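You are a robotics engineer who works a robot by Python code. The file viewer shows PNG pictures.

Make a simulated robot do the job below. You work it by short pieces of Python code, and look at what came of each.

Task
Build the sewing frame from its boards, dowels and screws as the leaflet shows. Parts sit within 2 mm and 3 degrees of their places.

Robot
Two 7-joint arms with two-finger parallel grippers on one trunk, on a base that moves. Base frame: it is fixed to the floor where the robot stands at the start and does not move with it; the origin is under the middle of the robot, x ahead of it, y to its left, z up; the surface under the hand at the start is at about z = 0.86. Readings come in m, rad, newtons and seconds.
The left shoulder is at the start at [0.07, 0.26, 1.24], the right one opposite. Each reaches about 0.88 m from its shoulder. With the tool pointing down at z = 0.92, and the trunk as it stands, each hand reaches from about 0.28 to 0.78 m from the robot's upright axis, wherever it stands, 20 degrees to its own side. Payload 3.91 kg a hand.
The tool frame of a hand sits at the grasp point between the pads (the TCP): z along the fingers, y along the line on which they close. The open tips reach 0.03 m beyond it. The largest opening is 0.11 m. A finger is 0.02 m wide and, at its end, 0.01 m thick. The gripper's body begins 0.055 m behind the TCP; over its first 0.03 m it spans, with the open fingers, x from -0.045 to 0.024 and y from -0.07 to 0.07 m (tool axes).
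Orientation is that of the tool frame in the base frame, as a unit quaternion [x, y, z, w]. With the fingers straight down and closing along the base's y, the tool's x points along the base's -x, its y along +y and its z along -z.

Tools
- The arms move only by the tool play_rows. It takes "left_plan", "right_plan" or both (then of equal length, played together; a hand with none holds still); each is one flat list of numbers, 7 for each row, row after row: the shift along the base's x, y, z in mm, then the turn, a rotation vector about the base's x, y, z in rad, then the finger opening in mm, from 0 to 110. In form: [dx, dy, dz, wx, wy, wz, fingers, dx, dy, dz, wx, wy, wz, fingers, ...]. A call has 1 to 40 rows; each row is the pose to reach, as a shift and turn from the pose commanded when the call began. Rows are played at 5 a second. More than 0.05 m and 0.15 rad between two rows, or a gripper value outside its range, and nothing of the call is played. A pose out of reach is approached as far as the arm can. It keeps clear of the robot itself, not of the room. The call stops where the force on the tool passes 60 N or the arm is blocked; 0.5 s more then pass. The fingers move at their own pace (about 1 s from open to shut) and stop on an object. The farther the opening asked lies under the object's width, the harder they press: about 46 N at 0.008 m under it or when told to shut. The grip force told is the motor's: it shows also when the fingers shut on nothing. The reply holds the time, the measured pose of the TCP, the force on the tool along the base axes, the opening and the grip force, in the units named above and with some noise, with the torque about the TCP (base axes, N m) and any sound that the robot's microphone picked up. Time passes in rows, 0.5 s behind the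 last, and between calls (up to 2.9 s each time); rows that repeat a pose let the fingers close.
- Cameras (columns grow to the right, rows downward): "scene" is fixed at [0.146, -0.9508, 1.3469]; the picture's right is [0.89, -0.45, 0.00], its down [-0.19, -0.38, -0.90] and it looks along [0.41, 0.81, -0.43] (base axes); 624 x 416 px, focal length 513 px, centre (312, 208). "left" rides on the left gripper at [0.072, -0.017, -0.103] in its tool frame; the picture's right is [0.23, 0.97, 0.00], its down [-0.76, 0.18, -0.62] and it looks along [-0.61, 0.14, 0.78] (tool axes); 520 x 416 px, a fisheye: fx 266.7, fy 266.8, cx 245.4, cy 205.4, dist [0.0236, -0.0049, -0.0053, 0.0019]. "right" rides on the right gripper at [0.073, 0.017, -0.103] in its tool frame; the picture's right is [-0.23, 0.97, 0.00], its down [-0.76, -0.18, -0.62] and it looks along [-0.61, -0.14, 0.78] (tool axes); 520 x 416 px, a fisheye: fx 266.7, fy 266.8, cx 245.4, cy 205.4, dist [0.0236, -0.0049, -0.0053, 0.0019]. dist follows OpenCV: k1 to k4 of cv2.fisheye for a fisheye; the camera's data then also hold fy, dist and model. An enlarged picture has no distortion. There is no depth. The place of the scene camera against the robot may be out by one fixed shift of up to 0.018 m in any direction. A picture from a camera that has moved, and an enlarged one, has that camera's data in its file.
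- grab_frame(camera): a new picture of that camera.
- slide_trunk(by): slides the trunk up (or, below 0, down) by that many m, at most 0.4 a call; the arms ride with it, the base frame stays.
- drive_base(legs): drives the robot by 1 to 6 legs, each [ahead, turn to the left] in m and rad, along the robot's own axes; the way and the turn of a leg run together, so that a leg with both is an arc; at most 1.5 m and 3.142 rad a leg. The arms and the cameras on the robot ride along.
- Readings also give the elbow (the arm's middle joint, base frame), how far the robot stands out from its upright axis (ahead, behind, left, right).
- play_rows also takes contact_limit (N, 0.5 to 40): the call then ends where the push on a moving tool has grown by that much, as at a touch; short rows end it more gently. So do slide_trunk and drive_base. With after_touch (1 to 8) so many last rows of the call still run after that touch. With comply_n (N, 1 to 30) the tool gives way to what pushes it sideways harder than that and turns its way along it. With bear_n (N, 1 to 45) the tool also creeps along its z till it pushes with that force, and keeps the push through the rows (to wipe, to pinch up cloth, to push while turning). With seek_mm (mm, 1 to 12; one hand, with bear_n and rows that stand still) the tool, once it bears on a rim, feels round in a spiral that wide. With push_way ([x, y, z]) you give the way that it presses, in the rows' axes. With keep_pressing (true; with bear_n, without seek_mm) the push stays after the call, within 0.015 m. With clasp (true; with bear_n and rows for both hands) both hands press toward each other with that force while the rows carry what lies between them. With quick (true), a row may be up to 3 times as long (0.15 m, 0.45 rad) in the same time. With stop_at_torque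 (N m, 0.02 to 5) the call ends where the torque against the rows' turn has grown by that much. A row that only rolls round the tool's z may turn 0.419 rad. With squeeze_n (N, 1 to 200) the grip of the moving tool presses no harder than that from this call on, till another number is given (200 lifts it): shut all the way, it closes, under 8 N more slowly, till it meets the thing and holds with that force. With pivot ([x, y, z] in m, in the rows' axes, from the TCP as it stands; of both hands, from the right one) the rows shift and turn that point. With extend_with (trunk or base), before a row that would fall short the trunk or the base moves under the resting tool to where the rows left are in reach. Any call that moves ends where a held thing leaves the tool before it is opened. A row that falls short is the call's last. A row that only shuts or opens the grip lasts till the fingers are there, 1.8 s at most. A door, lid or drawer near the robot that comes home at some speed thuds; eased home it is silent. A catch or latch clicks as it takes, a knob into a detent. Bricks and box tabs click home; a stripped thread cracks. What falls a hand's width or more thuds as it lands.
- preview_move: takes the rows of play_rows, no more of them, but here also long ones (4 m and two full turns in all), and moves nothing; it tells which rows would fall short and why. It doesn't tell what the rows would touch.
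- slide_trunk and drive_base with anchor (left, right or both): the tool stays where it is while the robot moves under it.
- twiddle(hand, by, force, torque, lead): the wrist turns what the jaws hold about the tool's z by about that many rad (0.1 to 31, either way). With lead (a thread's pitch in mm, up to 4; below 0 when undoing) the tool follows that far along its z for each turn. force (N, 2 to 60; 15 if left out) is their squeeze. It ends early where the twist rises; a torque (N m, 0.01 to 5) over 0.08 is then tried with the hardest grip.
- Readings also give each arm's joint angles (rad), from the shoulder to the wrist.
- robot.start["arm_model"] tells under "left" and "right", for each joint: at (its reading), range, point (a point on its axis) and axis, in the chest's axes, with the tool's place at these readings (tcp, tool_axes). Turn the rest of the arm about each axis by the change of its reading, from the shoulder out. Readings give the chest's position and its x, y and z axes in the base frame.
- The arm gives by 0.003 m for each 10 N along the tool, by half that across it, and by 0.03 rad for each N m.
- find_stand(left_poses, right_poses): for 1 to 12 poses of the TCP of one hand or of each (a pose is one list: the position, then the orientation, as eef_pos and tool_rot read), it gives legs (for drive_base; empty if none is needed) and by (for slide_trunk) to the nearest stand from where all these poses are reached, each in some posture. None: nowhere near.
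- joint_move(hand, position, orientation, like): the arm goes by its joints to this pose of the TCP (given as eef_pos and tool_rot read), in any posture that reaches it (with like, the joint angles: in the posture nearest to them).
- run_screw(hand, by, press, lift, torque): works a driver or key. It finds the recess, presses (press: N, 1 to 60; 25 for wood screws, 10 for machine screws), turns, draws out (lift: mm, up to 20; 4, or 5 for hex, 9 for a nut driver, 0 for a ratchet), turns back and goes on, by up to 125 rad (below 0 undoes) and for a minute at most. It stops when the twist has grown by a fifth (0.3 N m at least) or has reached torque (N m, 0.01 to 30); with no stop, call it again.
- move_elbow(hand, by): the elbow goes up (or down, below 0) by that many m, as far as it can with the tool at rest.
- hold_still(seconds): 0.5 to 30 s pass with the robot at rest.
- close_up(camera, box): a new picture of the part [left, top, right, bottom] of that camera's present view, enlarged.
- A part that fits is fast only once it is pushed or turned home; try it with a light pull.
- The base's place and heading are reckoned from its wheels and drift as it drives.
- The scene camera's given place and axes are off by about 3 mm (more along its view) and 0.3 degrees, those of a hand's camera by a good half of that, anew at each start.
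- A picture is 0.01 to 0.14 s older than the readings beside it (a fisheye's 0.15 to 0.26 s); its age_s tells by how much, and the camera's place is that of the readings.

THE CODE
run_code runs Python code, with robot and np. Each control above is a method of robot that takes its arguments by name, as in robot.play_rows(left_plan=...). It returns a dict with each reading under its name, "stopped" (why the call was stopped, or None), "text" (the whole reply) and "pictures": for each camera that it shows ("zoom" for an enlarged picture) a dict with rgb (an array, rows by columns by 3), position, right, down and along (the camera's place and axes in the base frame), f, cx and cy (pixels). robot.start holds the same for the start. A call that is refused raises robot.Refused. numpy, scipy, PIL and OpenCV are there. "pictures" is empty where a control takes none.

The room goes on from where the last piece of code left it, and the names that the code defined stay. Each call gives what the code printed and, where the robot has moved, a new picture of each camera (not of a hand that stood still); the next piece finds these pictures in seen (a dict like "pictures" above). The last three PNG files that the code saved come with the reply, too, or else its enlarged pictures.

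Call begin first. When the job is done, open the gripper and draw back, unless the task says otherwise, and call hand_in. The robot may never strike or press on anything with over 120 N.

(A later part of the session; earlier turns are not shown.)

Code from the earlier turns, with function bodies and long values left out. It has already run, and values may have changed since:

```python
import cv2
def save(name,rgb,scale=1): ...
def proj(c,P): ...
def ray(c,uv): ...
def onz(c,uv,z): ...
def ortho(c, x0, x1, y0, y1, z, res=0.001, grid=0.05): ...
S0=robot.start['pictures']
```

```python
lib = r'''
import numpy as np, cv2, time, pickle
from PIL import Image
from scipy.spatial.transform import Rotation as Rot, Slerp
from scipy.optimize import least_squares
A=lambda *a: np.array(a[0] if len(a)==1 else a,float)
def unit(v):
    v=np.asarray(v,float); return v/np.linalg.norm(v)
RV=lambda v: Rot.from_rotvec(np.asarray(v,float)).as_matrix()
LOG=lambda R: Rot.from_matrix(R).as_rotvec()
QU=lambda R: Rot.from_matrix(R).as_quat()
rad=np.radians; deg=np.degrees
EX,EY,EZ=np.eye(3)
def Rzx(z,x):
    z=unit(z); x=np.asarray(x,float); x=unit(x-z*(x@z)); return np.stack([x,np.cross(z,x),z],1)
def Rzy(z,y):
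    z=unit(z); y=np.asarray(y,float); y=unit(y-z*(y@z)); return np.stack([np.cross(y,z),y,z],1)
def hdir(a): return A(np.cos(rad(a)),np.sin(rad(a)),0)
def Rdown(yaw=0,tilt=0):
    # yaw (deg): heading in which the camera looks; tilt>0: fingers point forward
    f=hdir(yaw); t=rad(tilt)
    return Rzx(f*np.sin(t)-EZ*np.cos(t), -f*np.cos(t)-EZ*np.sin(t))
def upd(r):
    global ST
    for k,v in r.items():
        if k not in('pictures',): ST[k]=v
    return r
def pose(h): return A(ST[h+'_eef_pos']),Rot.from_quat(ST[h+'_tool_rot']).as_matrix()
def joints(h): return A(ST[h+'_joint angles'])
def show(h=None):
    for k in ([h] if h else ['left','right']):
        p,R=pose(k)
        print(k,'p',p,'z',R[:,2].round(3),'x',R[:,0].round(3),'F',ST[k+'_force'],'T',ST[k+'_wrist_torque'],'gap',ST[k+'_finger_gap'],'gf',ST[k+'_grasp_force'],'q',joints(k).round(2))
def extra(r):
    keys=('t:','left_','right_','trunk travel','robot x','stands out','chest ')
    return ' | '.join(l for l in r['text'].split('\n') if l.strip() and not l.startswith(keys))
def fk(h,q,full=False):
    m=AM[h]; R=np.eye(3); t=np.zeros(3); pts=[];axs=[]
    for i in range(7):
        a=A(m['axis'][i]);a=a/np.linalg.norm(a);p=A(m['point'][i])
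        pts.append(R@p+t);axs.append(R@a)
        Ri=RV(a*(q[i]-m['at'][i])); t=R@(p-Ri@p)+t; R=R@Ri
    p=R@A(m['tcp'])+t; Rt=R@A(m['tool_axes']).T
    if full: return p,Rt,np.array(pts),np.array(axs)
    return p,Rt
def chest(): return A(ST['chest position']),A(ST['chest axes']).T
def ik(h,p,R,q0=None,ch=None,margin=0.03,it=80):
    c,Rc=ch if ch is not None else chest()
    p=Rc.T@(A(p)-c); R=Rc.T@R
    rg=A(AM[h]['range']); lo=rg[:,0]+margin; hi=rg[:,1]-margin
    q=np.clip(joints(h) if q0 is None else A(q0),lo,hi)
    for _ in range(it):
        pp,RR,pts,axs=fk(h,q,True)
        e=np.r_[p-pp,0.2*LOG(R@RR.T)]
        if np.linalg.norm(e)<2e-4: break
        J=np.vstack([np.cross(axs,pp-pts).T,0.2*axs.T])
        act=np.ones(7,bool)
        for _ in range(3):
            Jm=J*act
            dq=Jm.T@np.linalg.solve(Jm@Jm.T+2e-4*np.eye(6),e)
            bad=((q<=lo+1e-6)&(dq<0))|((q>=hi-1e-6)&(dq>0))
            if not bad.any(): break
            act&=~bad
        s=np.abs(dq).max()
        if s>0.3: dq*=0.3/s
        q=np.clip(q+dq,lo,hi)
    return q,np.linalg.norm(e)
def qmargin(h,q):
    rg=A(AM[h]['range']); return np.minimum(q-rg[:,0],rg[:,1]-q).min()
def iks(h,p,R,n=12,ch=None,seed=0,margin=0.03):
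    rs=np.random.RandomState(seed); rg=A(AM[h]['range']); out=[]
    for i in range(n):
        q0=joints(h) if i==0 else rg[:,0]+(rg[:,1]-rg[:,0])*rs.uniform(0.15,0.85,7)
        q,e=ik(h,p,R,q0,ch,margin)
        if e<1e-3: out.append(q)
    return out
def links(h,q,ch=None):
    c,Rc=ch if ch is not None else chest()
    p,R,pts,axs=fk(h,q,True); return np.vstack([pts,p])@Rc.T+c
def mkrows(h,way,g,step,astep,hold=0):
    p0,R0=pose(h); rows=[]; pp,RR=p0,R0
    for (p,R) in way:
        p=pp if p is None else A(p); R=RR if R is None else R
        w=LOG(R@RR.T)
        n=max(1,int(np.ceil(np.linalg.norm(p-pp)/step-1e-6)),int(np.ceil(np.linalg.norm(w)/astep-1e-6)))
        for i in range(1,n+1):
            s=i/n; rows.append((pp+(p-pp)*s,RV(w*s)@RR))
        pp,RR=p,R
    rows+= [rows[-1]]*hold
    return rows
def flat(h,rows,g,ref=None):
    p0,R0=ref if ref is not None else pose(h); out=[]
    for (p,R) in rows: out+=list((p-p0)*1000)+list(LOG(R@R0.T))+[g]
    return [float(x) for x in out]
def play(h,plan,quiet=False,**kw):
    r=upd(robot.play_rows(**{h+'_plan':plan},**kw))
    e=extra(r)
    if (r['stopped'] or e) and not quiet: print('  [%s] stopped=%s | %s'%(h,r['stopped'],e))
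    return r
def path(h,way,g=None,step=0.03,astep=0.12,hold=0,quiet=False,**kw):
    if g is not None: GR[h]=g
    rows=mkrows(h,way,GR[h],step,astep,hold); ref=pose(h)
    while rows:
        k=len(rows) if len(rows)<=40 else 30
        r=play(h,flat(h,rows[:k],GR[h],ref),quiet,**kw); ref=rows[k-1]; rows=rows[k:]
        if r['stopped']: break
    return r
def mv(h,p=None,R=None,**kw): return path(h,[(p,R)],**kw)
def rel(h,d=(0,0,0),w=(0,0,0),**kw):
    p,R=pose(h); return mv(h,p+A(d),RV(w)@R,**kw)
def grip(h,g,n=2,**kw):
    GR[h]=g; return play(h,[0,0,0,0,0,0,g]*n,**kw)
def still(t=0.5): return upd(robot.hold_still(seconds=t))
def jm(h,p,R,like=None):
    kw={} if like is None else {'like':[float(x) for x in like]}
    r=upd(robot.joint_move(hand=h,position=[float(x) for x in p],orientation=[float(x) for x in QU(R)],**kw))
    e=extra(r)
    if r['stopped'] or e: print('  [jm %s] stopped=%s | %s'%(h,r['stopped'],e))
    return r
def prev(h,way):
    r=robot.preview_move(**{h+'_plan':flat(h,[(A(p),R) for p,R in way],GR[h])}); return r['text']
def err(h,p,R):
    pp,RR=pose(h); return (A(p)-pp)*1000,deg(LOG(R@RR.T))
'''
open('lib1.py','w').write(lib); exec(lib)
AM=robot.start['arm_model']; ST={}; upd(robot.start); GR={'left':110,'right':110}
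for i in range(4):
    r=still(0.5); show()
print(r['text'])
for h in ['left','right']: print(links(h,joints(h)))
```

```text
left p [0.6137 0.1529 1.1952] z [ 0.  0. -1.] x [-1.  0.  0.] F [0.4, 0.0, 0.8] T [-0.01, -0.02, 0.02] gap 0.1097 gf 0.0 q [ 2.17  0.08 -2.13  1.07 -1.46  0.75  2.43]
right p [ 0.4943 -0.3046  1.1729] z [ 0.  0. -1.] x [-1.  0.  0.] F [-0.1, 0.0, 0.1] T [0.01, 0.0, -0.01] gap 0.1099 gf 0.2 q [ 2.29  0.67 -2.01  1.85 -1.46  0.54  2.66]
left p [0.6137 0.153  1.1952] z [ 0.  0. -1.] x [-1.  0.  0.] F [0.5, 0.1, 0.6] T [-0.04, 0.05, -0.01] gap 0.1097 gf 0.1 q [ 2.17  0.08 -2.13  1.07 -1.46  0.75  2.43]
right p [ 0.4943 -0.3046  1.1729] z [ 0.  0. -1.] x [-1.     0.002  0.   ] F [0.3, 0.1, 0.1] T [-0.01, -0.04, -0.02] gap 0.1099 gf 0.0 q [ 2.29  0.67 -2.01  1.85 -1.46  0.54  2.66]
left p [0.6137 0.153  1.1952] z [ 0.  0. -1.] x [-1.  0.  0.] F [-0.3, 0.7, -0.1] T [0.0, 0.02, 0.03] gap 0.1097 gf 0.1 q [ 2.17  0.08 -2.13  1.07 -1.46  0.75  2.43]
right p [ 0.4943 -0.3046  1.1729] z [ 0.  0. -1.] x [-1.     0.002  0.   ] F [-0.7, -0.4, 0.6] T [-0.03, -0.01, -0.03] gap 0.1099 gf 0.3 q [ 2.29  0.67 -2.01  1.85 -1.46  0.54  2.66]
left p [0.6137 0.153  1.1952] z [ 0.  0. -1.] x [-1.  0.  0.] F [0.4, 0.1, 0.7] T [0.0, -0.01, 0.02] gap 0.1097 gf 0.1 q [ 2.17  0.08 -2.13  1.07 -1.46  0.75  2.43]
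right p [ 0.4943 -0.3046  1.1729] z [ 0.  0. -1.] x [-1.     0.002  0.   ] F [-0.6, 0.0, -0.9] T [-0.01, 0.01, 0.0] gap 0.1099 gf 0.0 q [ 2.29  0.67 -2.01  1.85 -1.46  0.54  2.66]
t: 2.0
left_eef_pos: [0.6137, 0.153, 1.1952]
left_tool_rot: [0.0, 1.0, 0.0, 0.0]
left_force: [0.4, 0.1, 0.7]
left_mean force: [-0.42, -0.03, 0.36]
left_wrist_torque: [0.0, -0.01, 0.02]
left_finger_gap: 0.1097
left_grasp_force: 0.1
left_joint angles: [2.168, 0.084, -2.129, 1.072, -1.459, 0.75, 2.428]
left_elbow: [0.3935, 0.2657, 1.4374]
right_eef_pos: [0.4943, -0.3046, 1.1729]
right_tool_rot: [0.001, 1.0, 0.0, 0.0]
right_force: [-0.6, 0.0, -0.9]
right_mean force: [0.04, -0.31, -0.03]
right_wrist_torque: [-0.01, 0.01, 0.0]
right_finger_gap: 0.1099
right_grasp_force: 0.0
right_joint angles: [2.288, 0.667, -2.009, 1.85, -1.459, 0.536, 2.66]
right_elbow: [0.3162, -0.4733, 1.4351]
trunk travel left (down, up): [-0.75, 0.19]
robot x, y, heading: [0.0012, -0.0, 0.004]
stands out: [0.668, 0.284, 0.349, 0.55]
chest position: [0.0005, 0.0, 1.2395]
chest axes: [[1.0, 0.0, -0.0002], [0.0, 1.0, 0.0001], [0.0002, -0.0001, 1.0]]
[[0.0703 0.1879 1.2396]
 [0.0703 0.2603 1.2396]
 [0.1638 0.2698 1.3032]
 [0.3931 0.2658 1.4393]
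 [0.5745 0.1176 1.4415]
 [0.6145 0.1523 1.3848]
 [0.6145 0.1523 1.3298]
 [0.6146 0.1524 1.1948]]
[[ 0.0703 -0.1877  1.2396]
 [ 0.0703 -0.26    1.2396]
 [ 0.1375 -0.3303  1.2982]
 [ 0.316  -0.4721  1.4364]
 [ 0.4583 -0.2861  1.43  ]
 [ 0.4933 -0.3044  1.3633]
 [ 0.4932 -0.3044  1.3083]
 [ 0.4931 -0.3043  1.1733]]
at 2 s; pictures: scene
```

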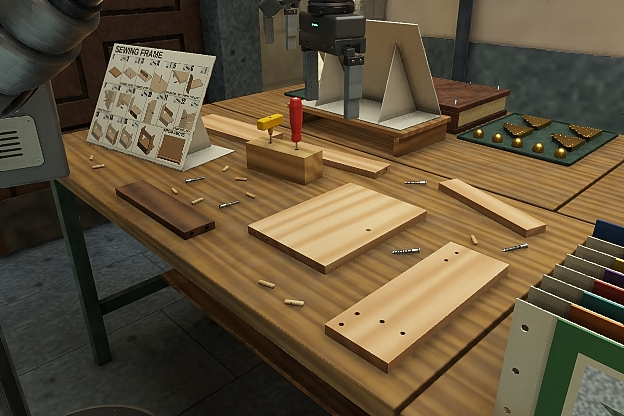

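```python
lib=r'''
def save(name,rgb,scale=1):
    im=Image.fromarray(np.asarray(rgb).astype(np.uint8))
    if scale!=1: im=im.resize((int(im.width*scale),int(im.height*scale)),Image.LANCZOS)
    im.save(name)
CAL={'left':np.zeros(6),'right':np.zeros(6)}   # camera shift and turn, tool axes
def fixcam(c):
    h=c.get('hand')
    if h is None: return c
    c=dict(c); Rt=c['Rt']; k=CAL[h]; dR=Rt@RV(k[3:])@Rt.T
    c['position']=c['raw'][0]+Rt@k[:3]
    c['right'],c['down'],c['along']=[dR@v for v in c['raw'][1:]]
    return c
def tagcam(c,h):
    c=dict(c)
    if h!='scene':
        c['hand']=h; c['pt'],c['Rt']=pose(h); c['raw']=[A(c[k]) for k in('position','right','down','along')]
    return fixcam(c)
def frame(h):
    r=upd(robot.grab_frame(camera=h)); return tagcam(r['pictures'][h],h)
LASTF={}
def zoom(h,P,half=40,c=None,aspect=1.25):
    if c is None: c=frame(h)
    u,v=proj(c,A(P)); H,W=c['rgb'].shape[:2]
    hw=half*aspect
    u=np.clip(u,hw,W-hw); v=np.clip(v,half,H-half)
    r=upd(robot.close_up(camera=h,box=[int(round(u-hw)),int(round(v-half)),int(round(u+hw)),int(round(v+half))]))
    return tagcam(r['pictures']['zoom'],h)
'''
open('lib2.py','w').write(lib); exec(lib)
r=mv('right',A(0.53,-0.44,1.06),Rdown(15)); show('right')
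c=frame('right'); print({k:v for k,v in c.items() if k!='rgb'})
z=zoom('right',(0.46,-0.48,0.876),50,c); print({k:v for k,v in z.items() if k!='rgb'},z['rgb'].shape)
print(r['right_tool_rot'])
```

```text
[right] stopped=None | right joints allow a turn about the tool's z of: [1.047, -5.061]
right p [ 0.5319 -0.4418  1.061 ] z [-0.006  0.003 -1.   ] x [-0.966 -0.26   0.005] F [0.4, 0.1, -0.1] T [0.02, 0.0, -0.02] gap 0.1099 gf 0.1 q [ 2.19  0.81 -2.36  1.62 -1.23  0.4   2.03]
{'position': array([ 0.4562, -0.4445,  1.1633]), 'right': array([-0.03  ,  0.9996,  0.0048]), 'down': array([0.7857, 0.0206, 0.6182]), 'along': array([ 0.6179,  0.0223, -0.7859]), 'f': 266.7, 'cx': 245.4, 'cy': 205.4, 'fy': 266.8, 'dist': array([ 0.0236, -0.0049, -0.0053,  0.0019]), 'model': 'fisheye', 'age_s': 0.18, 'hand': 'right', 'pt': array([ 0.5319, -0.4418,  1.061 ]), 'Rt': array([[-0.9656, -0.2598, -0.0065],
       [-0.2598,  0.9656,  0.0032],
       [ 0.0054,  0.0048, -1.    ]]), 'raw': [array([ 0.4562, -0.4445,  1.1633]), array([-0.03  ,  0.9996,  0.0048]), array([0.7857, 0.0206, 0.6182]), array([ 0.6179,  0.0223, -0.7859])]}
{'position': array([ 0.4562, -0.4445,  1.1633]), 'right': array([-0.03  ,  0.9996,  0.0048]), 'down': array([0.7857, 0.0206, 0.6182]), 'along': array([ 0.6179,  0.0223, -0.7859]), 'f': 852.7, 'cx': 418.2, 'cy': 869.2, 'age_s': 0.18, 'hand': 'right', 'pt': array([ 0.5319, -0.4418,  1.061 ]), 'Rt': array([[-0.9656, -0.2598, -0.0065],
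       [-0.2598,  0.9656,  0.0032],
       [ 0.0054,  0.0048, -1.    ]]), 'raw': [array([ 0.4562, -0.4445,  1.1633]), array([-0.03  ,  0.9996,  0.0048]), array([0.7857, 0.0206, 0.6182]), array([ 0.6179,  0.0223, -0.7859])]} (520, 520, 3)
[-0.131, 0.991, 0.002, -0.003]
at 4 s; pictures: scene, right, 019_zoom.png
```

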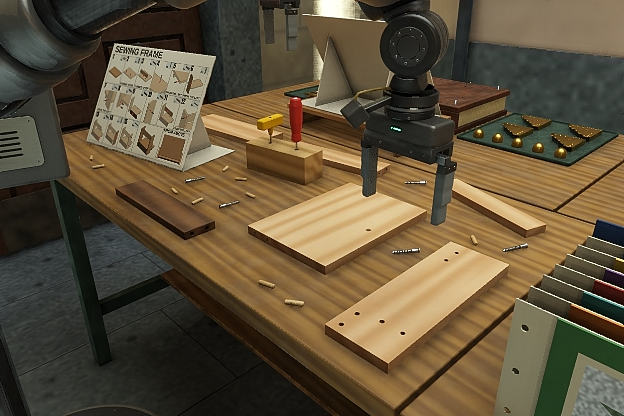

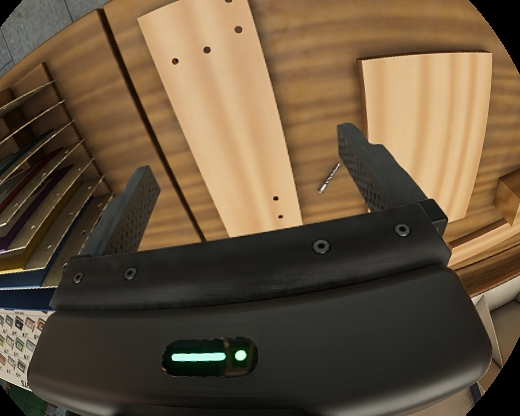

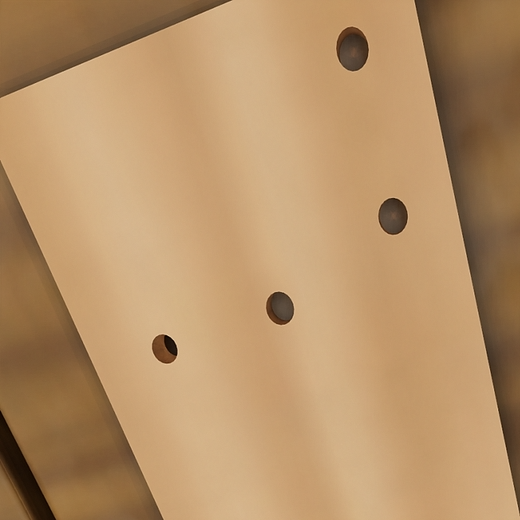

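```python
lib=r'''
from scipy import ndimage as ndi
def basis(n,u=None):
    n=unit(n)
    if u is None: u=EX if abs(n[0])<0.9 else EY
    u=unit(A(u)-n*(A(u)@n)); return u,np.cross(n,u),n
def sample(c,P,gray=True):
    uv=proj(c,P); im=c['rgb'].astype(np.float32)
    if gray: im=im.mean(-1)
    sh=uv.shape[:-1]; uv=uv.reshape(-1,2)
    if gray: return ndi.map_coordinates(im,[uv[:,1]-0.5*PIXOFF,uv[:,0]-0.5*PIXOFF],order=1,cval=np.nan).reshape(sh)
    return np.stack([ndi.map_coordinates(im[...,k],[uv[:,1]-0.5*PIXOFF,uv[:,0]-0.5*PIXOFF],order=1,cval=np.nan).reshape(sh) for k in range(3)],-1)
PIXOFF=1.0
def rect(c,P,n=EZ,u=None,half=0.015,res=0.0001,gray=False):
    # picture: up = u, left = n x u
    u,v,n=basis(n,u); hu,hv=(half,half) if np.isscalar(half) else half
    a=np.arange(hu,-hu,-res); b=np.arange(hv,-hv,-res)
    G=A(P)+a[:,None,None]*u+b[None,:,None]*v
    return sample(c,G,gray),G
def onplane(c,uv,P,n):
    d=ray(c,uv); t=((A(P)-c['position'])@n)/(d@n); return c['position']+d*t[...,None]
def findhole(c,P,n=EZ,r=0.004,half=0.012,thr=0.8,dbg=False):
    im,G=rect(c,P,n,None,half,0.0002,True); u,v,n=basis(n)
    if np.isnan(im).mean()>0.5: return None
    bg=np.nanpercentile(im,70); m=np.nan_to_num(im,nan=bg)<thr*bg
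    m=ndi.binary_opening(m,iterations=2); lab,k=ndi.label(m); best=None
    for i in range(1,k+1):
        a=(lab==i).sum()*0.0002**2
        if 0.3*np.pi*r*r<a<2.0*np.pi*r*r:
            p=G[lab==i].mean(0); d=np.linalg.norm(p-P)
            if best is None or d<best[0]: best=(d,p)
    if best is None: return None
    return fitcircle(c,best[1],n,r)
def fitcircle(c,p,n,r,w=0.4):
    u,v,n=basis(n); p=A(p)
    th=np.linspace(0,2*np.pi,72,endpoint=False); D=np.cos(th)[:,None]*u+np.sin(th)[:,None]*v
    for it in range(3):
        rs=np.linspace(r*(1-w),r*(1+w),41)
        pr=sample(c,p+rs[None,:,None]*D[:,None,:])
        ok=~np.isnan(pr).any(1)
        if ok.sum()<30: return None
        g=ndi.gaussian_filter1d(np.nan_to_num(pr),1.5,axis=1,order=1,mode='nearest')
        j=g.argmax(1); E=(p+rs[j][:,None]*D)[ok]
        X=np.stack([(E-p)@u,(E-p)@v],1)
        s=least_squares(lambda x:(np.linalg.norm(X-x[:2],axis=1)-x[2])*1000,[0,0,r],loss='cauchy',f_scale=0.1)
        p=p+s.x[0]*u+s.x[1]*v; r=s.x[2]; w=0.22
    return dict(p=p,r=r,res=float(np.median(np.abs(s.fun))),uv=proj(c,p))
def settle(h,p,R,tol=0.4,atol=0.2,n=3,**kw):
    for i in range(n):
        e,a=err(h,p,R)
        if np.linalg.norm(e)<tol and np.linalg.norm(a)<atol: break
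        mv(h,p,R,hold=1,quiet=True,**kw)
    return err(h,p,R)
def extra(r):
    keys=('t:','left_','right_','trunk travel','robot x','stands out','chest ','right joints allow','left joints allow')
    return ' | '.join(l for l in r['text'].split('\n') if l.strip() and not l.startswith(keys))
def camgo(P,yaw,tilt,dist,h):
    # TCP pose so that P lies dist beyond the TCP, a little to the camera's side
    R=Rdown(yaw,tilt); return A(P)-R@A(0.0,0,dist),R
'''
open('lib3.py','w').write(lib); exec(lib)
H0=[onz(z,A(uv),0.876) for uv in [(352,48),(392,216),(280,308),(165,348)]]+[onz(c,A(uv),0.876) for uv in [(276,198),(280.5,216)]]
print(np.array(H0))
for P in H0[:4]: print(findhole(z,P))
OBS={'right':[],'left':[]}
def obs_holes(h,Hs,groups):
    c=frame(h); out=[]
    for g in groups:
        Pm=np.mean([Hs[i] for i in g],0); uv=proj(c,Pm)
        if not(0<uv[0]<520 and 0<uv[1]<250): continue
        ext=np.abs(proj(c,np.array([Hs[i] for i in g]))-uv).max()+18
        z=zoom(h,Pm,max(ext,36),c,1.0)
        for i in g:
            f=findhole(z,Hs[i])
            if f is not None and f['res']<0.12 and 0.003<f['r']<0.0048:
                zz={k:v for k,v in z.items() if k!='rgb'}
                OBS[h].append((i,zz,f['uv'])); out.append((i,(f['p']*1000).round(1)[:2].tolist(),round(f['r']*2000,2)))
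    print(out)
views=[((0.47,-0.48,0.876),15,0,0.10),((0.47,-0.48,0.876),-40,0,0.12),((0.47,-0.48,0.876),60,0,0.12),((0.5,-0.47,0.876),15,30,0.16),((0.68,-0.40,0.876),15,0,0.10),((0.68,-0.40,0.876),-40,10,0.12),((0.68,-0.40,0.876),60,25,0.14)]
for v in views:
    p,R=camgo(*v,'right'); q,e=ik('right',p,R); print(p,e,q.round(2))
```

```text
[[ 0.4278 -0.4601  0.876 ]
 [ 0.4601 -0.45    0.876 ]
 [ 0.4816 -0.4814  0.876 ]
 [ 0.4923 -0.5153  0.876 ]
 [ 0.6683 -0.3955  0.876 ]
 [ 0.7    -0.3858  0.876 ]]
{'p': array([ 0.428, -0.46 ,  0.876]), 'r': np.float64(0.003920342249658319), 'res': 0.0038114025955400706, 'uv': array([352.4847,  49.2838])}
{'p': array([ 0.4602, -0.4497,  0.876 ]), 'r': np.float64(0.003919398799363866), 'res': 0.036952563104752964, 'uv': array([393.0444, 216.5909])}
{'p': array([ 0.4817, -0.4814,  0.876 ]), 'r': np.float64(0.003921145179417767), 'res': 0.04183528938486204, 'uv': array([280.0939, 308.5571])}
{'p': array([ 0.4926, -0.5154,  0.876 ]), 'r': np.float64(0.0036113344721061726), 'res': 0.03853441964566588, 'uv': array([164.717 , 349.1798])}
[ 0.47  -0.48   0.976] 4.861824039556537e-06 [ 2.11  1.01 -2.42  1.8  -1.14  0.19  2.02]
[ 0.47  -0.48   0.996] 4.97578395466494e-05 [ 2.1   1.04 -2.31  1.79 -1.24  0.19  2.96]
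[ 0.47  -0.48   0.996] 6.338080700198725e-06 [ 2.21  0.98 -2.51  1.81 -1.11  0.24  1.25]
[ 0.4227 -0.4907  1.0146] 1.967054252032535e-06 [ 2.42  1.61 -2.35  2.19 -1.14 -0.15  1.87]
[ 0.68  -0.4    0.976] 7.4137067101212e-05 [ 1.77  0.34 -2.48  0.74 -1.07  0.73  1.82]
[ 0.664  -0.3866  0.9942] 2.2331561207436812e-05 [ 1.85  0.5  -2.22  1.13 -1.15  0.26  2.92]
[ 0.6504 -0.4512  1.0029] 2.9349259696130993e-05 [ 1.9   0.77 -2.38  1.12 -0.71  0.7   1.11]
at 4 s; pictures: none, as the robot has not moved
```

```python
H0=[A(h[0],h[1],0.873) for h in H0]
obs_holes('right',H0,[[0,1,2,3],[4,5]])
views=[((0.46,-0.46,0.876),15,0,0.12),((0.46,-0.46,0.876),-35,0,0.13),((0.46,-0.46,0.876),60,0,0.14),((0.5,-0.45,0.876),15,25,0.17),((0.68,-0.40,0.876),15,0,0.11),((0.67,-0.38,0.876),-35,10,0.13),((0.68,-0.39,0.876),60,25,0.15)]
for v in views:
    p,R=camgo(*v,'right'); mv('right',p,R,hold=2); print(err('right',p,R))
    obs_holes('right',H0,[[0,1,2,3],[4,5]])
save('z0.png',np.zeros((8,8,3)))
```

```text
[(0, [427.7, -460.2], np.float64(7.92)), (1, [460.2, -449.8], np.float64(7.91)), (2, [482.0, -481.7], np.float64(7.91)), (3, [493.0, -516.1], np.float64(7.31)), (4, [671.8, -394.8], np.float64(7.91)), (5, [704.2, -384.4], np.float64(7.3))]
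(array([ 2. , -2.7,  0.1]), array([0.1824, 0.3709, 0.0532]))
[(0, [427.9, -457.8], np.float64(7.96)), (1, [460.4, -447.3], np.float64(7.93)), (2, [482.3, -479.4], np.float64(7.93)), (3, [493.4, -513.8], np.float64(7.33))]
(array([1.5, 2.3, 0.2]), array([ 0.1093, -0.0345, -0.1962]))
[(0, [427.6, -457.8], np.float64(8.01)), (1, [460.4, -447.3], np.float64(8.0)), (2, [482.4, -479.6], np.float64(7.98)), (3, [493.5, -514.3], np.float64(7.39))]
(array([-0.7,  0.4,  0.2]), array([-0.1986, -0.1147,  0.0978]))
[(0, [429.3, -458.0], np.float64(7.97)), (1, [462.0, -447.4], np.float64(7.97)), (2, [484.1, -479.5], np.float64(7.98)), (3, [495.4, -514.1], np.float64(7.38))]
(array([ 0.403 , -2.3949,  0.7723]), array([ 0.2625, -0.1461,  0.099 ]))
[(0, [429.9, -458.2], np.float64(7.99)), (1, [462.6, -447.6], np.float64(7.98)), (2, [484.7, -479.8], np.float64(7.95)), (3, [496.0, -514.4], np.float64(7.35)), (4, [674.4, -391.7], np.float64(7.87)), (5, [706.7, -381.2], np.float64(7.26))]
(array([-0.3,  0.3, -2.2]), array([-0.2573,  0.1974,  0.0532]))
[(4, [673.9, -391.3], np.float64(7.96)), (5, [706.3, -380.9], np.float64(7.35))]
(array([ 0.2082,  1.7481, -0.075 ]), array([-0.361 , -0.2589,  0.148 ]))
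[(0, [427.7, -458.9], np.float64(7.94)), (1, [460.5, -448.4], np.float64(7.98)), (2, [482.7, -480.6], np.float64(7.98)), (4, [674.5, -392.0], np.float64(8.01)), (5, [707.3, -381.5], np.float64(7.4))]
(array([-0.3964, -0.1997,  0.4462]), array([-0.2249,  0.5307, -0.258 ]))
[(4, [676.1, -389.6], np.float64(8.06)), (5, [709.1, -379.2], np.float64(7.42))]
at 21 s; pictures: scene, right, z0.png
```

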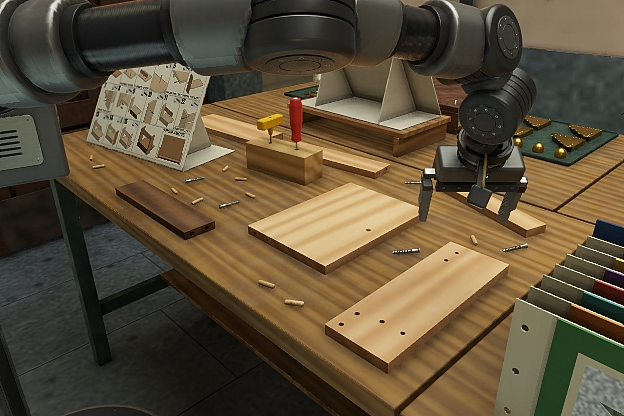

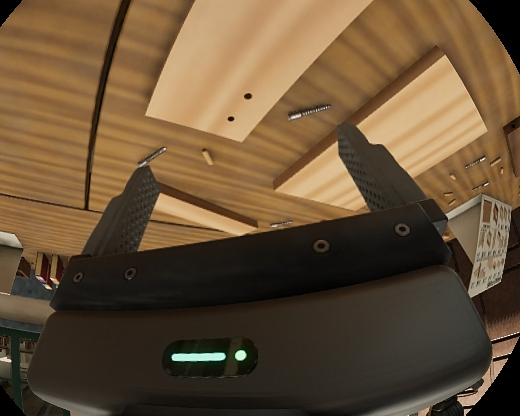

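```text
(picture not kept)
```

```python
def bundle(h,Hs,skip=0,prior=1):
    obs=OBS[h][skip:]; n=len(Hs)
    def f(x):
        CAL[h]=x[:6]; P=x[6:].reshape(n,3); out=[]
        for i,c,uv in obs:
            cc=fixcam(c); d=ray(cc,uv); w=P[i]-cc['position']; e=w-d*(w@d)
            out+=[e@cc['right']*1000,e@cc['down']*1000]
        return np.r_[out,x[:3]*1000*0.05*prior,x[3:6]/0.003*0.08*prior,(x[6:]-np.ravel(Hs))*0.01]
    s=least_squares(f,np.r_[np.zeros(6),np.ravel(Hs)],x_scale=0.001,loss='soft_l1',f_scale=0.2)
    r=f(s.x)[:2*len(obs)].reshape(-1,2)
    print('cal mm',s.x[:3]*1000,'deg',deg(s.x[3:6]),'rms',r.std())
    return s.x[6:].reshape(n,3),r
Hs,res=bundle('right',H0); print(Hs)
for (i,c,uv),e in zip(OBS['right'],res): print(i,c['pt'],e.round(2))
```

```text
cal mm [ 1.4548 -0.9954 -5.3134] deg [-0.3981 -0.4907  0.0386] rms 0.6190871820555703
[[ 0.4285 -0.4576  0.8773]
 [ 0.4612 -0.447   0.8778]
 [ 0.4832 -0.4793  0.8779]
 [ 0.494  -0.5139  0.8788]
 [ 0.6742 -0.3911  0.8791]
 [ 0.7069 -0.3806  0.8792]]
0 [ 0.5319 -0.4418  1.061 ] [1.31 0.  ]
1 [ 0.5319 -0.4418  1.061 ] [1.54 0.18]
2 [ 0.5319 -0.4418  1.061 ] [1.25 0.29]
3 [ 0.5319 -0.4418  1.061 ] [0.74 0.21]
4 [ 0.5319 -0.4418  1.061 ] [2.28 0.63]
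5 [ 0.5319 -0.4418  1.061 ] [2.31 0.55]
0 [ 0.458  -0.4573  0.9959] [-0.51  0.07]
1 [ 0.458  -0.4573  0.9959] [-0.43  0.12]
2 [ 0.458  -0.4573  0.9959] [-0.5   0.21]
3 [ 0.458  -0.4573  0.9959] [-0.7   0.42]
0 [ 0.4585 -0.4623  1.0058] [ 0.1  -0.09]
1 [ 0.4585 -0.4623  1.0058] [-0.02 -0.29]
2 [ 0.4585 -0.4623  1.0058] [ 0.06 -0.51]
3 [ 0.4585 -0.4623  1.0058] [-0.06 -0.47]
0 [ 0.4607 -0.4604  1.0158] [-0.09 -0.95]
1 [ 0.4607 -0.4604  1.0158] [-0.03 -0.98]
2 [ 0.4607 -0.4604  1.0158] [ 0.03 -1.  ]
3 [ 0.4607 -0.4604  1.0158] [ 0.13 -0.99]
0 [ 0.4302 -0.4662  1.0293] [ 0.21 -0.03]
1 [ 0.4302 -0.4662  1.0293] [0.12 0.03]
2 [ 0.4302 -0.4662  1.0293] [ 0.07 -0.07]
3 [ 0.4302 -0.4662  1.0293] [-0.01  0.14]
4 [ 0.4302 -0.4662  1.0293] [-0.7  -0.12]
5 [ 0.4302 -0.4662  1.0293] [-0.89 -0.11]
4 [ 0.6803 -0.4003  0.9882] [-0.29  0.11]
5 [ 0.6803 -0.4003  0.9882] [-0.29  0.31]
0 [ 0.6513 -0.3688  1.0041] [-0.06  0.11]
1 [ 0.6513 -0.3688  1.0041] [-0.05  0.09]
2 [ 0.6513 -0.3688  1.0041] [-0.09  0.2 ]
4 [ 0.6513 -0.3688  1.0041] [-0.07 -0.22]
5 [ 0.6513 -0.3688  1.0041] [-0.1 -0.3]
4 [ 0.6487 -0.4447  1.0115] [0.14 0.04]
5 [ 0.6487 -0.4447  1.0115] [0.23 0.  ]
at 21 s; pictures: none, as the robot has not moved
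```

```python
CAL['right'][:]=0
def chk():
    p,R=pose('right'); z=zoom('right',(H0[4]+H0[5])/2,40)
    print(ST['t'],p,LOG(R@Rdown(60,25).T).round(4),[(findhole(z,H0[i])['p']*1000).round(2)[:2] for i in (4,5)],ST['robot x, y, heading'],ST['chest position'])
chk()
for i in range(3):
    still(1.0); chk()
for d in [(0,0.02,0),(0,-0.02,0),(0,-0.02,0),(0,0.02,0)]:
    rel('right',d); chk(); still(1.0); chk()
save('z0.png',np.zeros((8,8,3)))
```

```text
21.0 [ 0.6487 -0.4447  1.0115] [ 0.0039 -0.0093  0.0045] [array([ 676.09, -389.62]), array([ 709.06, -379.16])] [0.0012, -0.0, 0.004] [0.0011, 0.0009, 1.2422]
22.0 [ 0.6491 -0.4445  1.0111] [ 0.001  -0.0082  0.0034] [array([ 675.98, -389.36]), array([ 708.92, -378.82])] [0.0012, -0.0, 0.004] [0.0014, 0.0009, 1.2422]
23.0 [ 0.6491 -0.4446  1.0111] [ 0.001  -0.0082  0.0034] [array([ 676.17, -389.3 ]), array([ 709.1 , -378.77])] [0.0012, -0.0, 0.004] [0.0014, 0.0009, 1.2422]
24.0 [ 0.6491 -0.4446  1.0111] [ 0.001  -0.0082  0.0034] [array([ 676.05, -389.32]), array([ 709.  , -378.77])] [0.0012, -0.0, 0.004] [0.0014, 0.0009, 1.2422]
25.3 [ 0.6494 -0.4246  1.0117] [ 0.001  -0.0082  0.0034] [array([ 677.31, -389.98]), array([ 710.37, -379.39])] [0.0012, -0.0, 0.004] [0.0013, 0.0009, 1.2422]
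26.3 [ 0.6494 -0.4247  1.0117] [ 0.001  -0.0082  0.0034] [array([ 676.51, -390.61]), array([ 709.48, -380.05])] [0.0012, -0.0, 0.004] [0.0014, 0.0009, 1.2422]
27.1 [ 0.6504 -0.4439  1.0101] [ 0.002  -0.0099  0.0031] [array([ 677.21, -388.86]), array([ 710.36, -378.21])] [0.0012, -0.0, 0.004] [0.0014, 0.0008, 1.2422]
28.1 [ 0.6504 -0.4436  1.0101] [ 0.001  -0.0082  0.0034] [array([ 676.17, -388.89]), array([ 709.26, -378.26])] [0.0012, -0.0, 0.004] [0.0013, 0.0008, 1.2422]
28.7 [ 0.6493 -0.4637  1.0107] [ 0.002  -0.0099  0.0031] [array([ 673.75, -392.43]), array([ 706.29, -381.94])] [0.0012, -0.0, 0.004] [-0.0, -0.0002, 1.2419]
29.7 [ 0.6472 -0.4631  1.0118] [ 0.001  -0.0082  0.0034] [array([ 675.56, -391.45]), array([ 708.12, -380.99])] [0.0012, -0.0, 0.004] [-0.0001, 0.0003, 1.2419]
30.4 [ 0.6483 -0.4437  1.0114] [ 0.0003 -0.0108  0.0028] [array([ 675.96, -391.79]), array([ 708.71, -381.29])] [0.0012, -0.0, 0.004] [-0.0001, 0.0001, 1.2419]
31.4 [ 0.6493 -0.4445  1.0109] [ 0.001  -0.0082  0.0034] [array([ 676.77, -390.88]), array([ 709.67, -380.31])] [0.0012, -0.0, 0.004] [0.0009, 0.0012, 1.2409]
at 31 s; pictures: scene, z0.png
```

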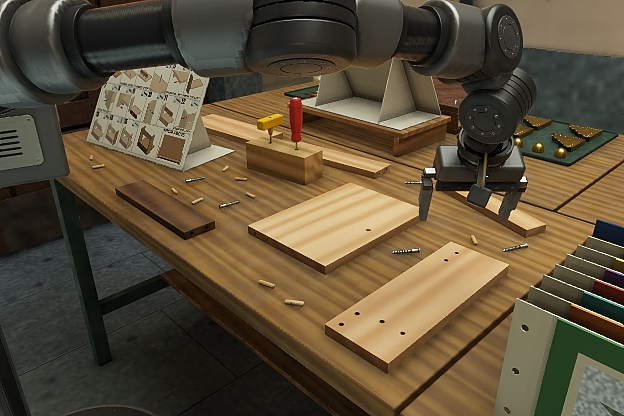

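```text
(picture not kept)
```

```python
mv('right',A(0.50,-0.42,1.02),Rdown(-27),hold=2)
still(0.5)
p,R=pose('right')
c=frame('scene'); 
z=zoom('scene',p+A(0.01,0.01,0.06),75,c); save('z0.png',z['rgb'],2)
grip('right',8,3); still(0.5)
c=frame('right'); p,R=pose('right'); z=zoom('right',p+R[:,2]*0.012,50,c); save('z1.png',z['rgb'],2)
print(ST['right_finger_gap'])
c=frame('scene'); z=zoom('scene',p+A(0.01,0.01,0.02),40,c); save('z2.png',z['rgb'],1.5)
```

```text
0.008
at 38 s; pictures: scene, right, z0.png, z1.png, z2.png
```

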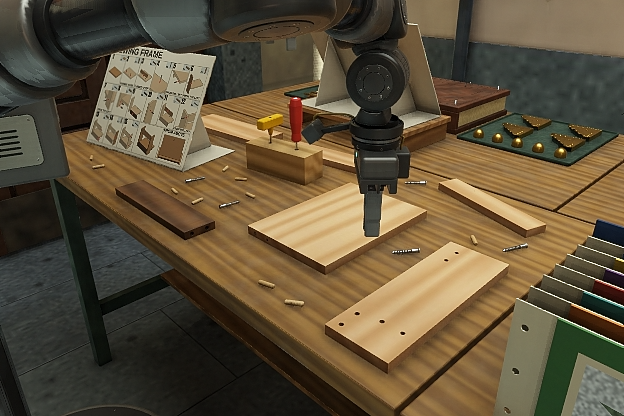

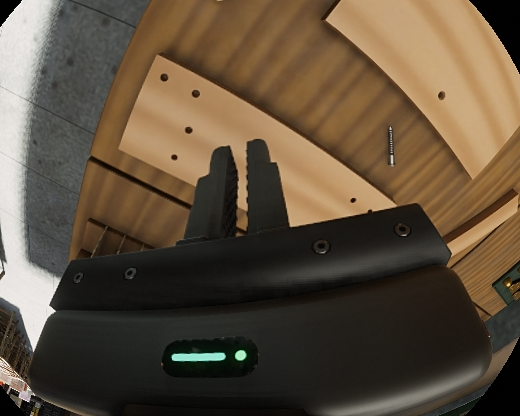

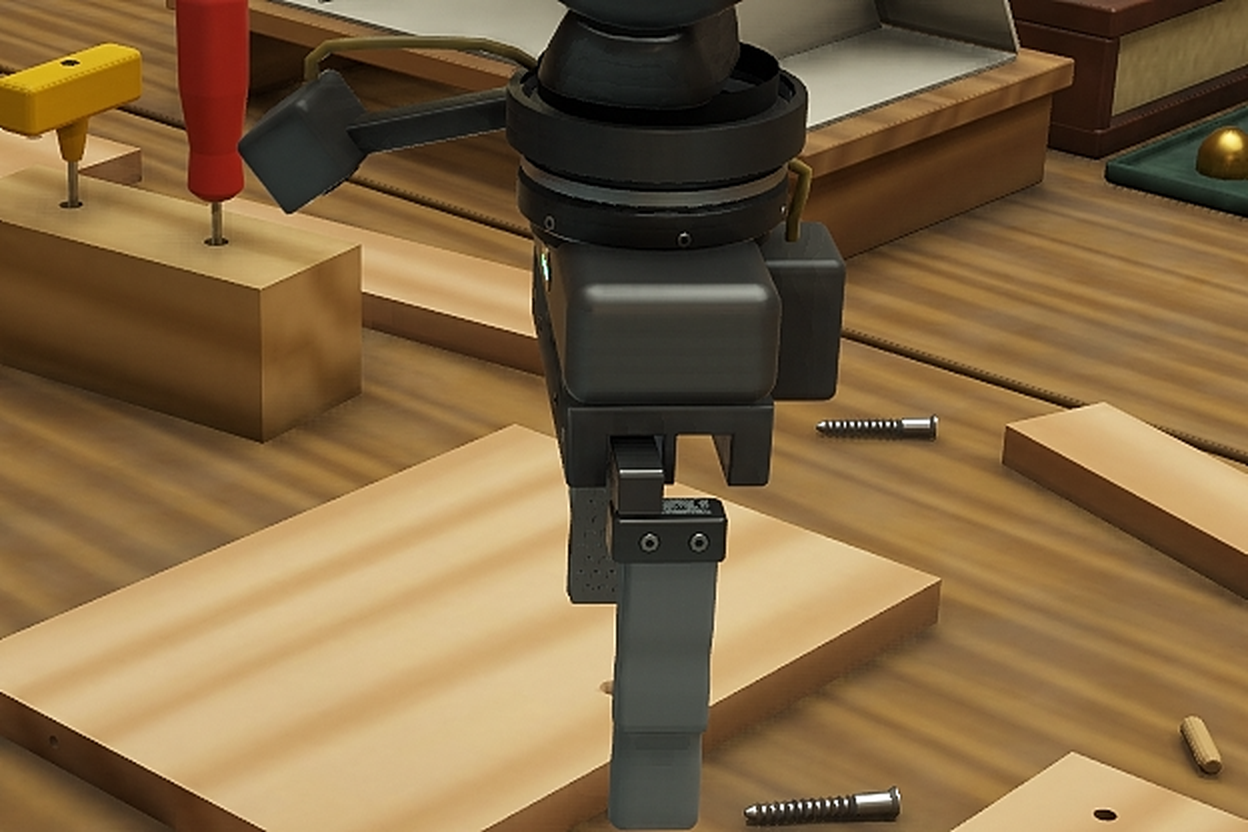

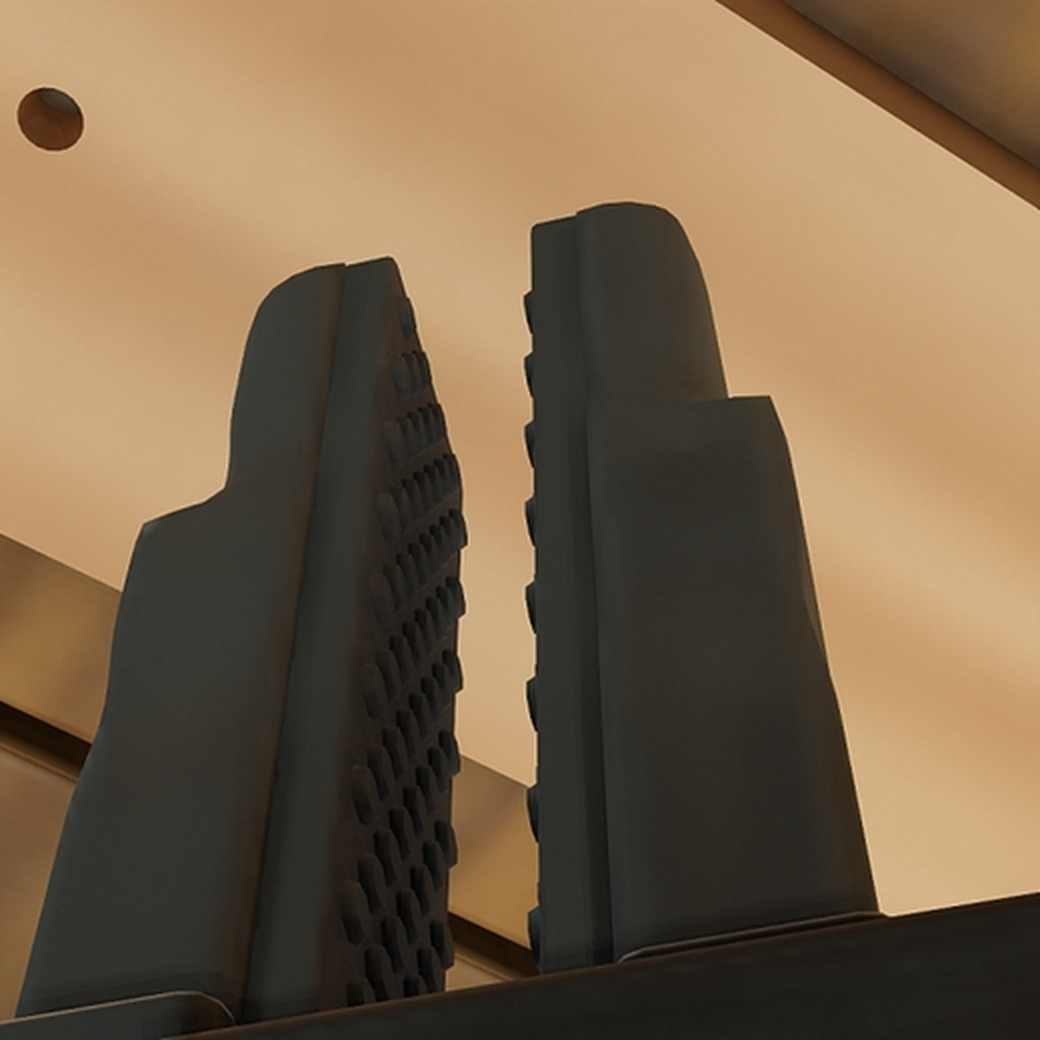

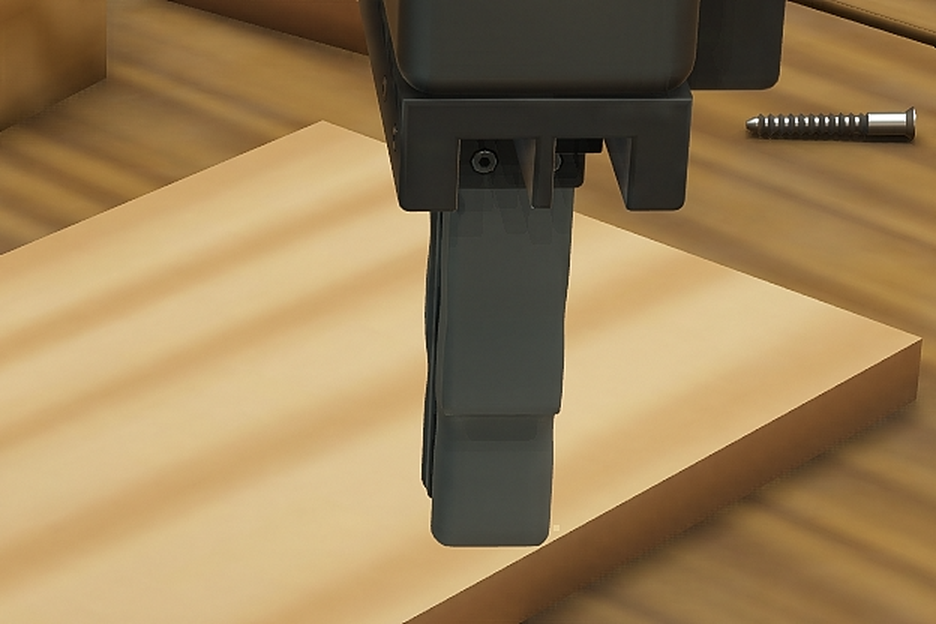

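```python
def touch(h,d,lim=3,step=0.002,**kw):
    p,R=pose(h)
    r=mv(h,p+A(d),R,step=step,contact_limit=lim,quiet=True,**kw)
    return r
for (x,y,zz) in [(0.385,-0.2,0.905),(0.52,-0.19,0.92)]:
    mv('right',A(x,y,0.96),Rdown(15)); mv('right',A(x,y,zz),Rdown(15),hold=1)
    r=touch('right',(0,0,-0.03)); print(r['stopped'],extra(r)); r=still(0.5); show('right'); print(r['right_mean force'])
    rel('right',(0,0,0.04))
```

```text
[right] stopped=None | right hand out of reach, approached as far as the arm can: row 7 (row 7: joint 5, 7 at its end (1 is at the shoulder); short by 0.03 m and 0.07 rad)
stopped in row 10 (right hand): the force on the tool changed by as much as was asked; the commanded pose now lies on the row's line, as far along as the tool got stopped in row 10 (right hand): the force on the tool changed by as much as was asked; the commanded pose now lies on the row's line, as far along as the tool got
right p [ 0.3875 -0.201   0.8898] z [ 0.006 -0.001 -1.   ] x [-0.967 -0.256 -0.006] F [-0.3, 0.0, -0.2] T [0.02, -0.02, 0.01] gap 0.008 gf 0.1 q [ 1.59  0.5  -1.98  2.24 -1.24 -0.23  3.  ]
[0.17, 0.16, 1.16]
  [right] stopped=None | right hand out of reach, approached as far as the arm can: row 2 (row 2: joint 5, 7 at its end (1 is at the shoulder); short by 0.021 m and 0.0 rad)
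stopped in row 8 (right hand): the force on the tool changed by as much as was asked; the commanded pose now lies on the row's line, as far along as the tool got stopped in row 8 (right hand): the force on the tool changed by as much as was asked; the commanded pose now lies on the row's line, as far along as the tool got
right p [ 0.5204 -0.1922  0.9088] z [-0.006 -0.003 -1.   ] x [-0.967 -0.254  0.006] F [0.7, -0.3, 0.6] T [0.01, 0.0, -0.01] gap 0.008 gf 0.0 q [ 1.65  0.42 -1.98  1.71 -1.19  0.03  2.6 ]
[-0.39, -0.06, 1.27]
at 51 s; pictures: scene, right
```

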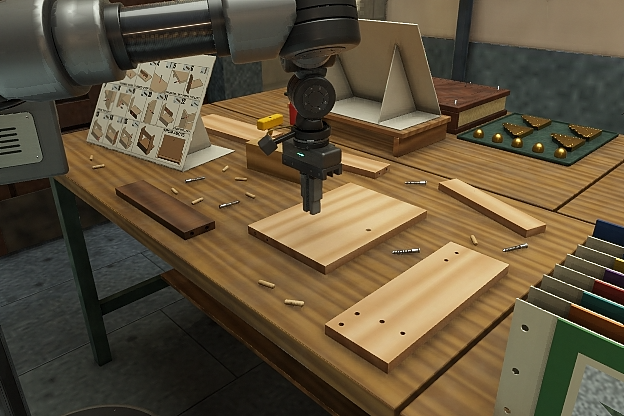

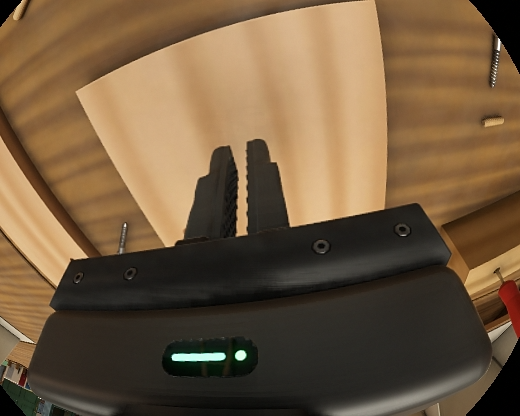

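```python
ZT=0.859; TH=0.018
grip('right',110,1)
mv('right',A(0.50,-0.2,1.12),Rdown(17)); still(0.5); c1=frame('right')
mv('right',A(0.72,-0.25,1.12),Rdown(10,5)); still(0.5); c2=frame('right')
mv('right',A(0.50,-0.35,1.15),Rdown(17)); 
mv('left',A(0.36,0.2,1.19),Rdown(-10)); still(0.5); c3=frame('left'); show()
save('z0.png',ortho(c1,0.25,0.85,-0.65,0.2,ZT+TH,0.0008))
save('z1.png',ortho(c2,0.6,1.05,-0.6,0.2,ZT+TH,0.0008))
save('z2.png',ortho(c3,0.15,0.8,-0.2,0.65,ZT+TH,0.0008))
```

```text
[left] stopped=None | left hand out of reach, approached as far as the arm can: row 7 (row 7: joint 5, 7 at its end (1 is at the shoulder); short by 0.015 m and 0.017 rad)
left p [0.4314 0.1886 1.1912] z [-0.004  0.    -1.   ] x [-0.992  0.124  0.004] F [-0.3, -0.1, 0.0] T [-0.01, -0.02, 0.0] gap 0.1097 gf 0.0 q [ 2.23  0.51 -1.71  2.08 -1.45  0.59  3.01]
right p [ 0.5016 -0.3509  1.1515] z [-0.006 -0.003 -1.   ] x [-0.955 -0.297  0.006] F [-0.1, -0.1, 0.2] T [-0.03, -0.03, -0.02] gap 0.11 gf 0.1 q [ 2.35  0.7  -2.25  1.83 -1.32  0.52  2.26]
at 62 s; pictures: scene, right, left, z0.png, z1.png, z2.png
```

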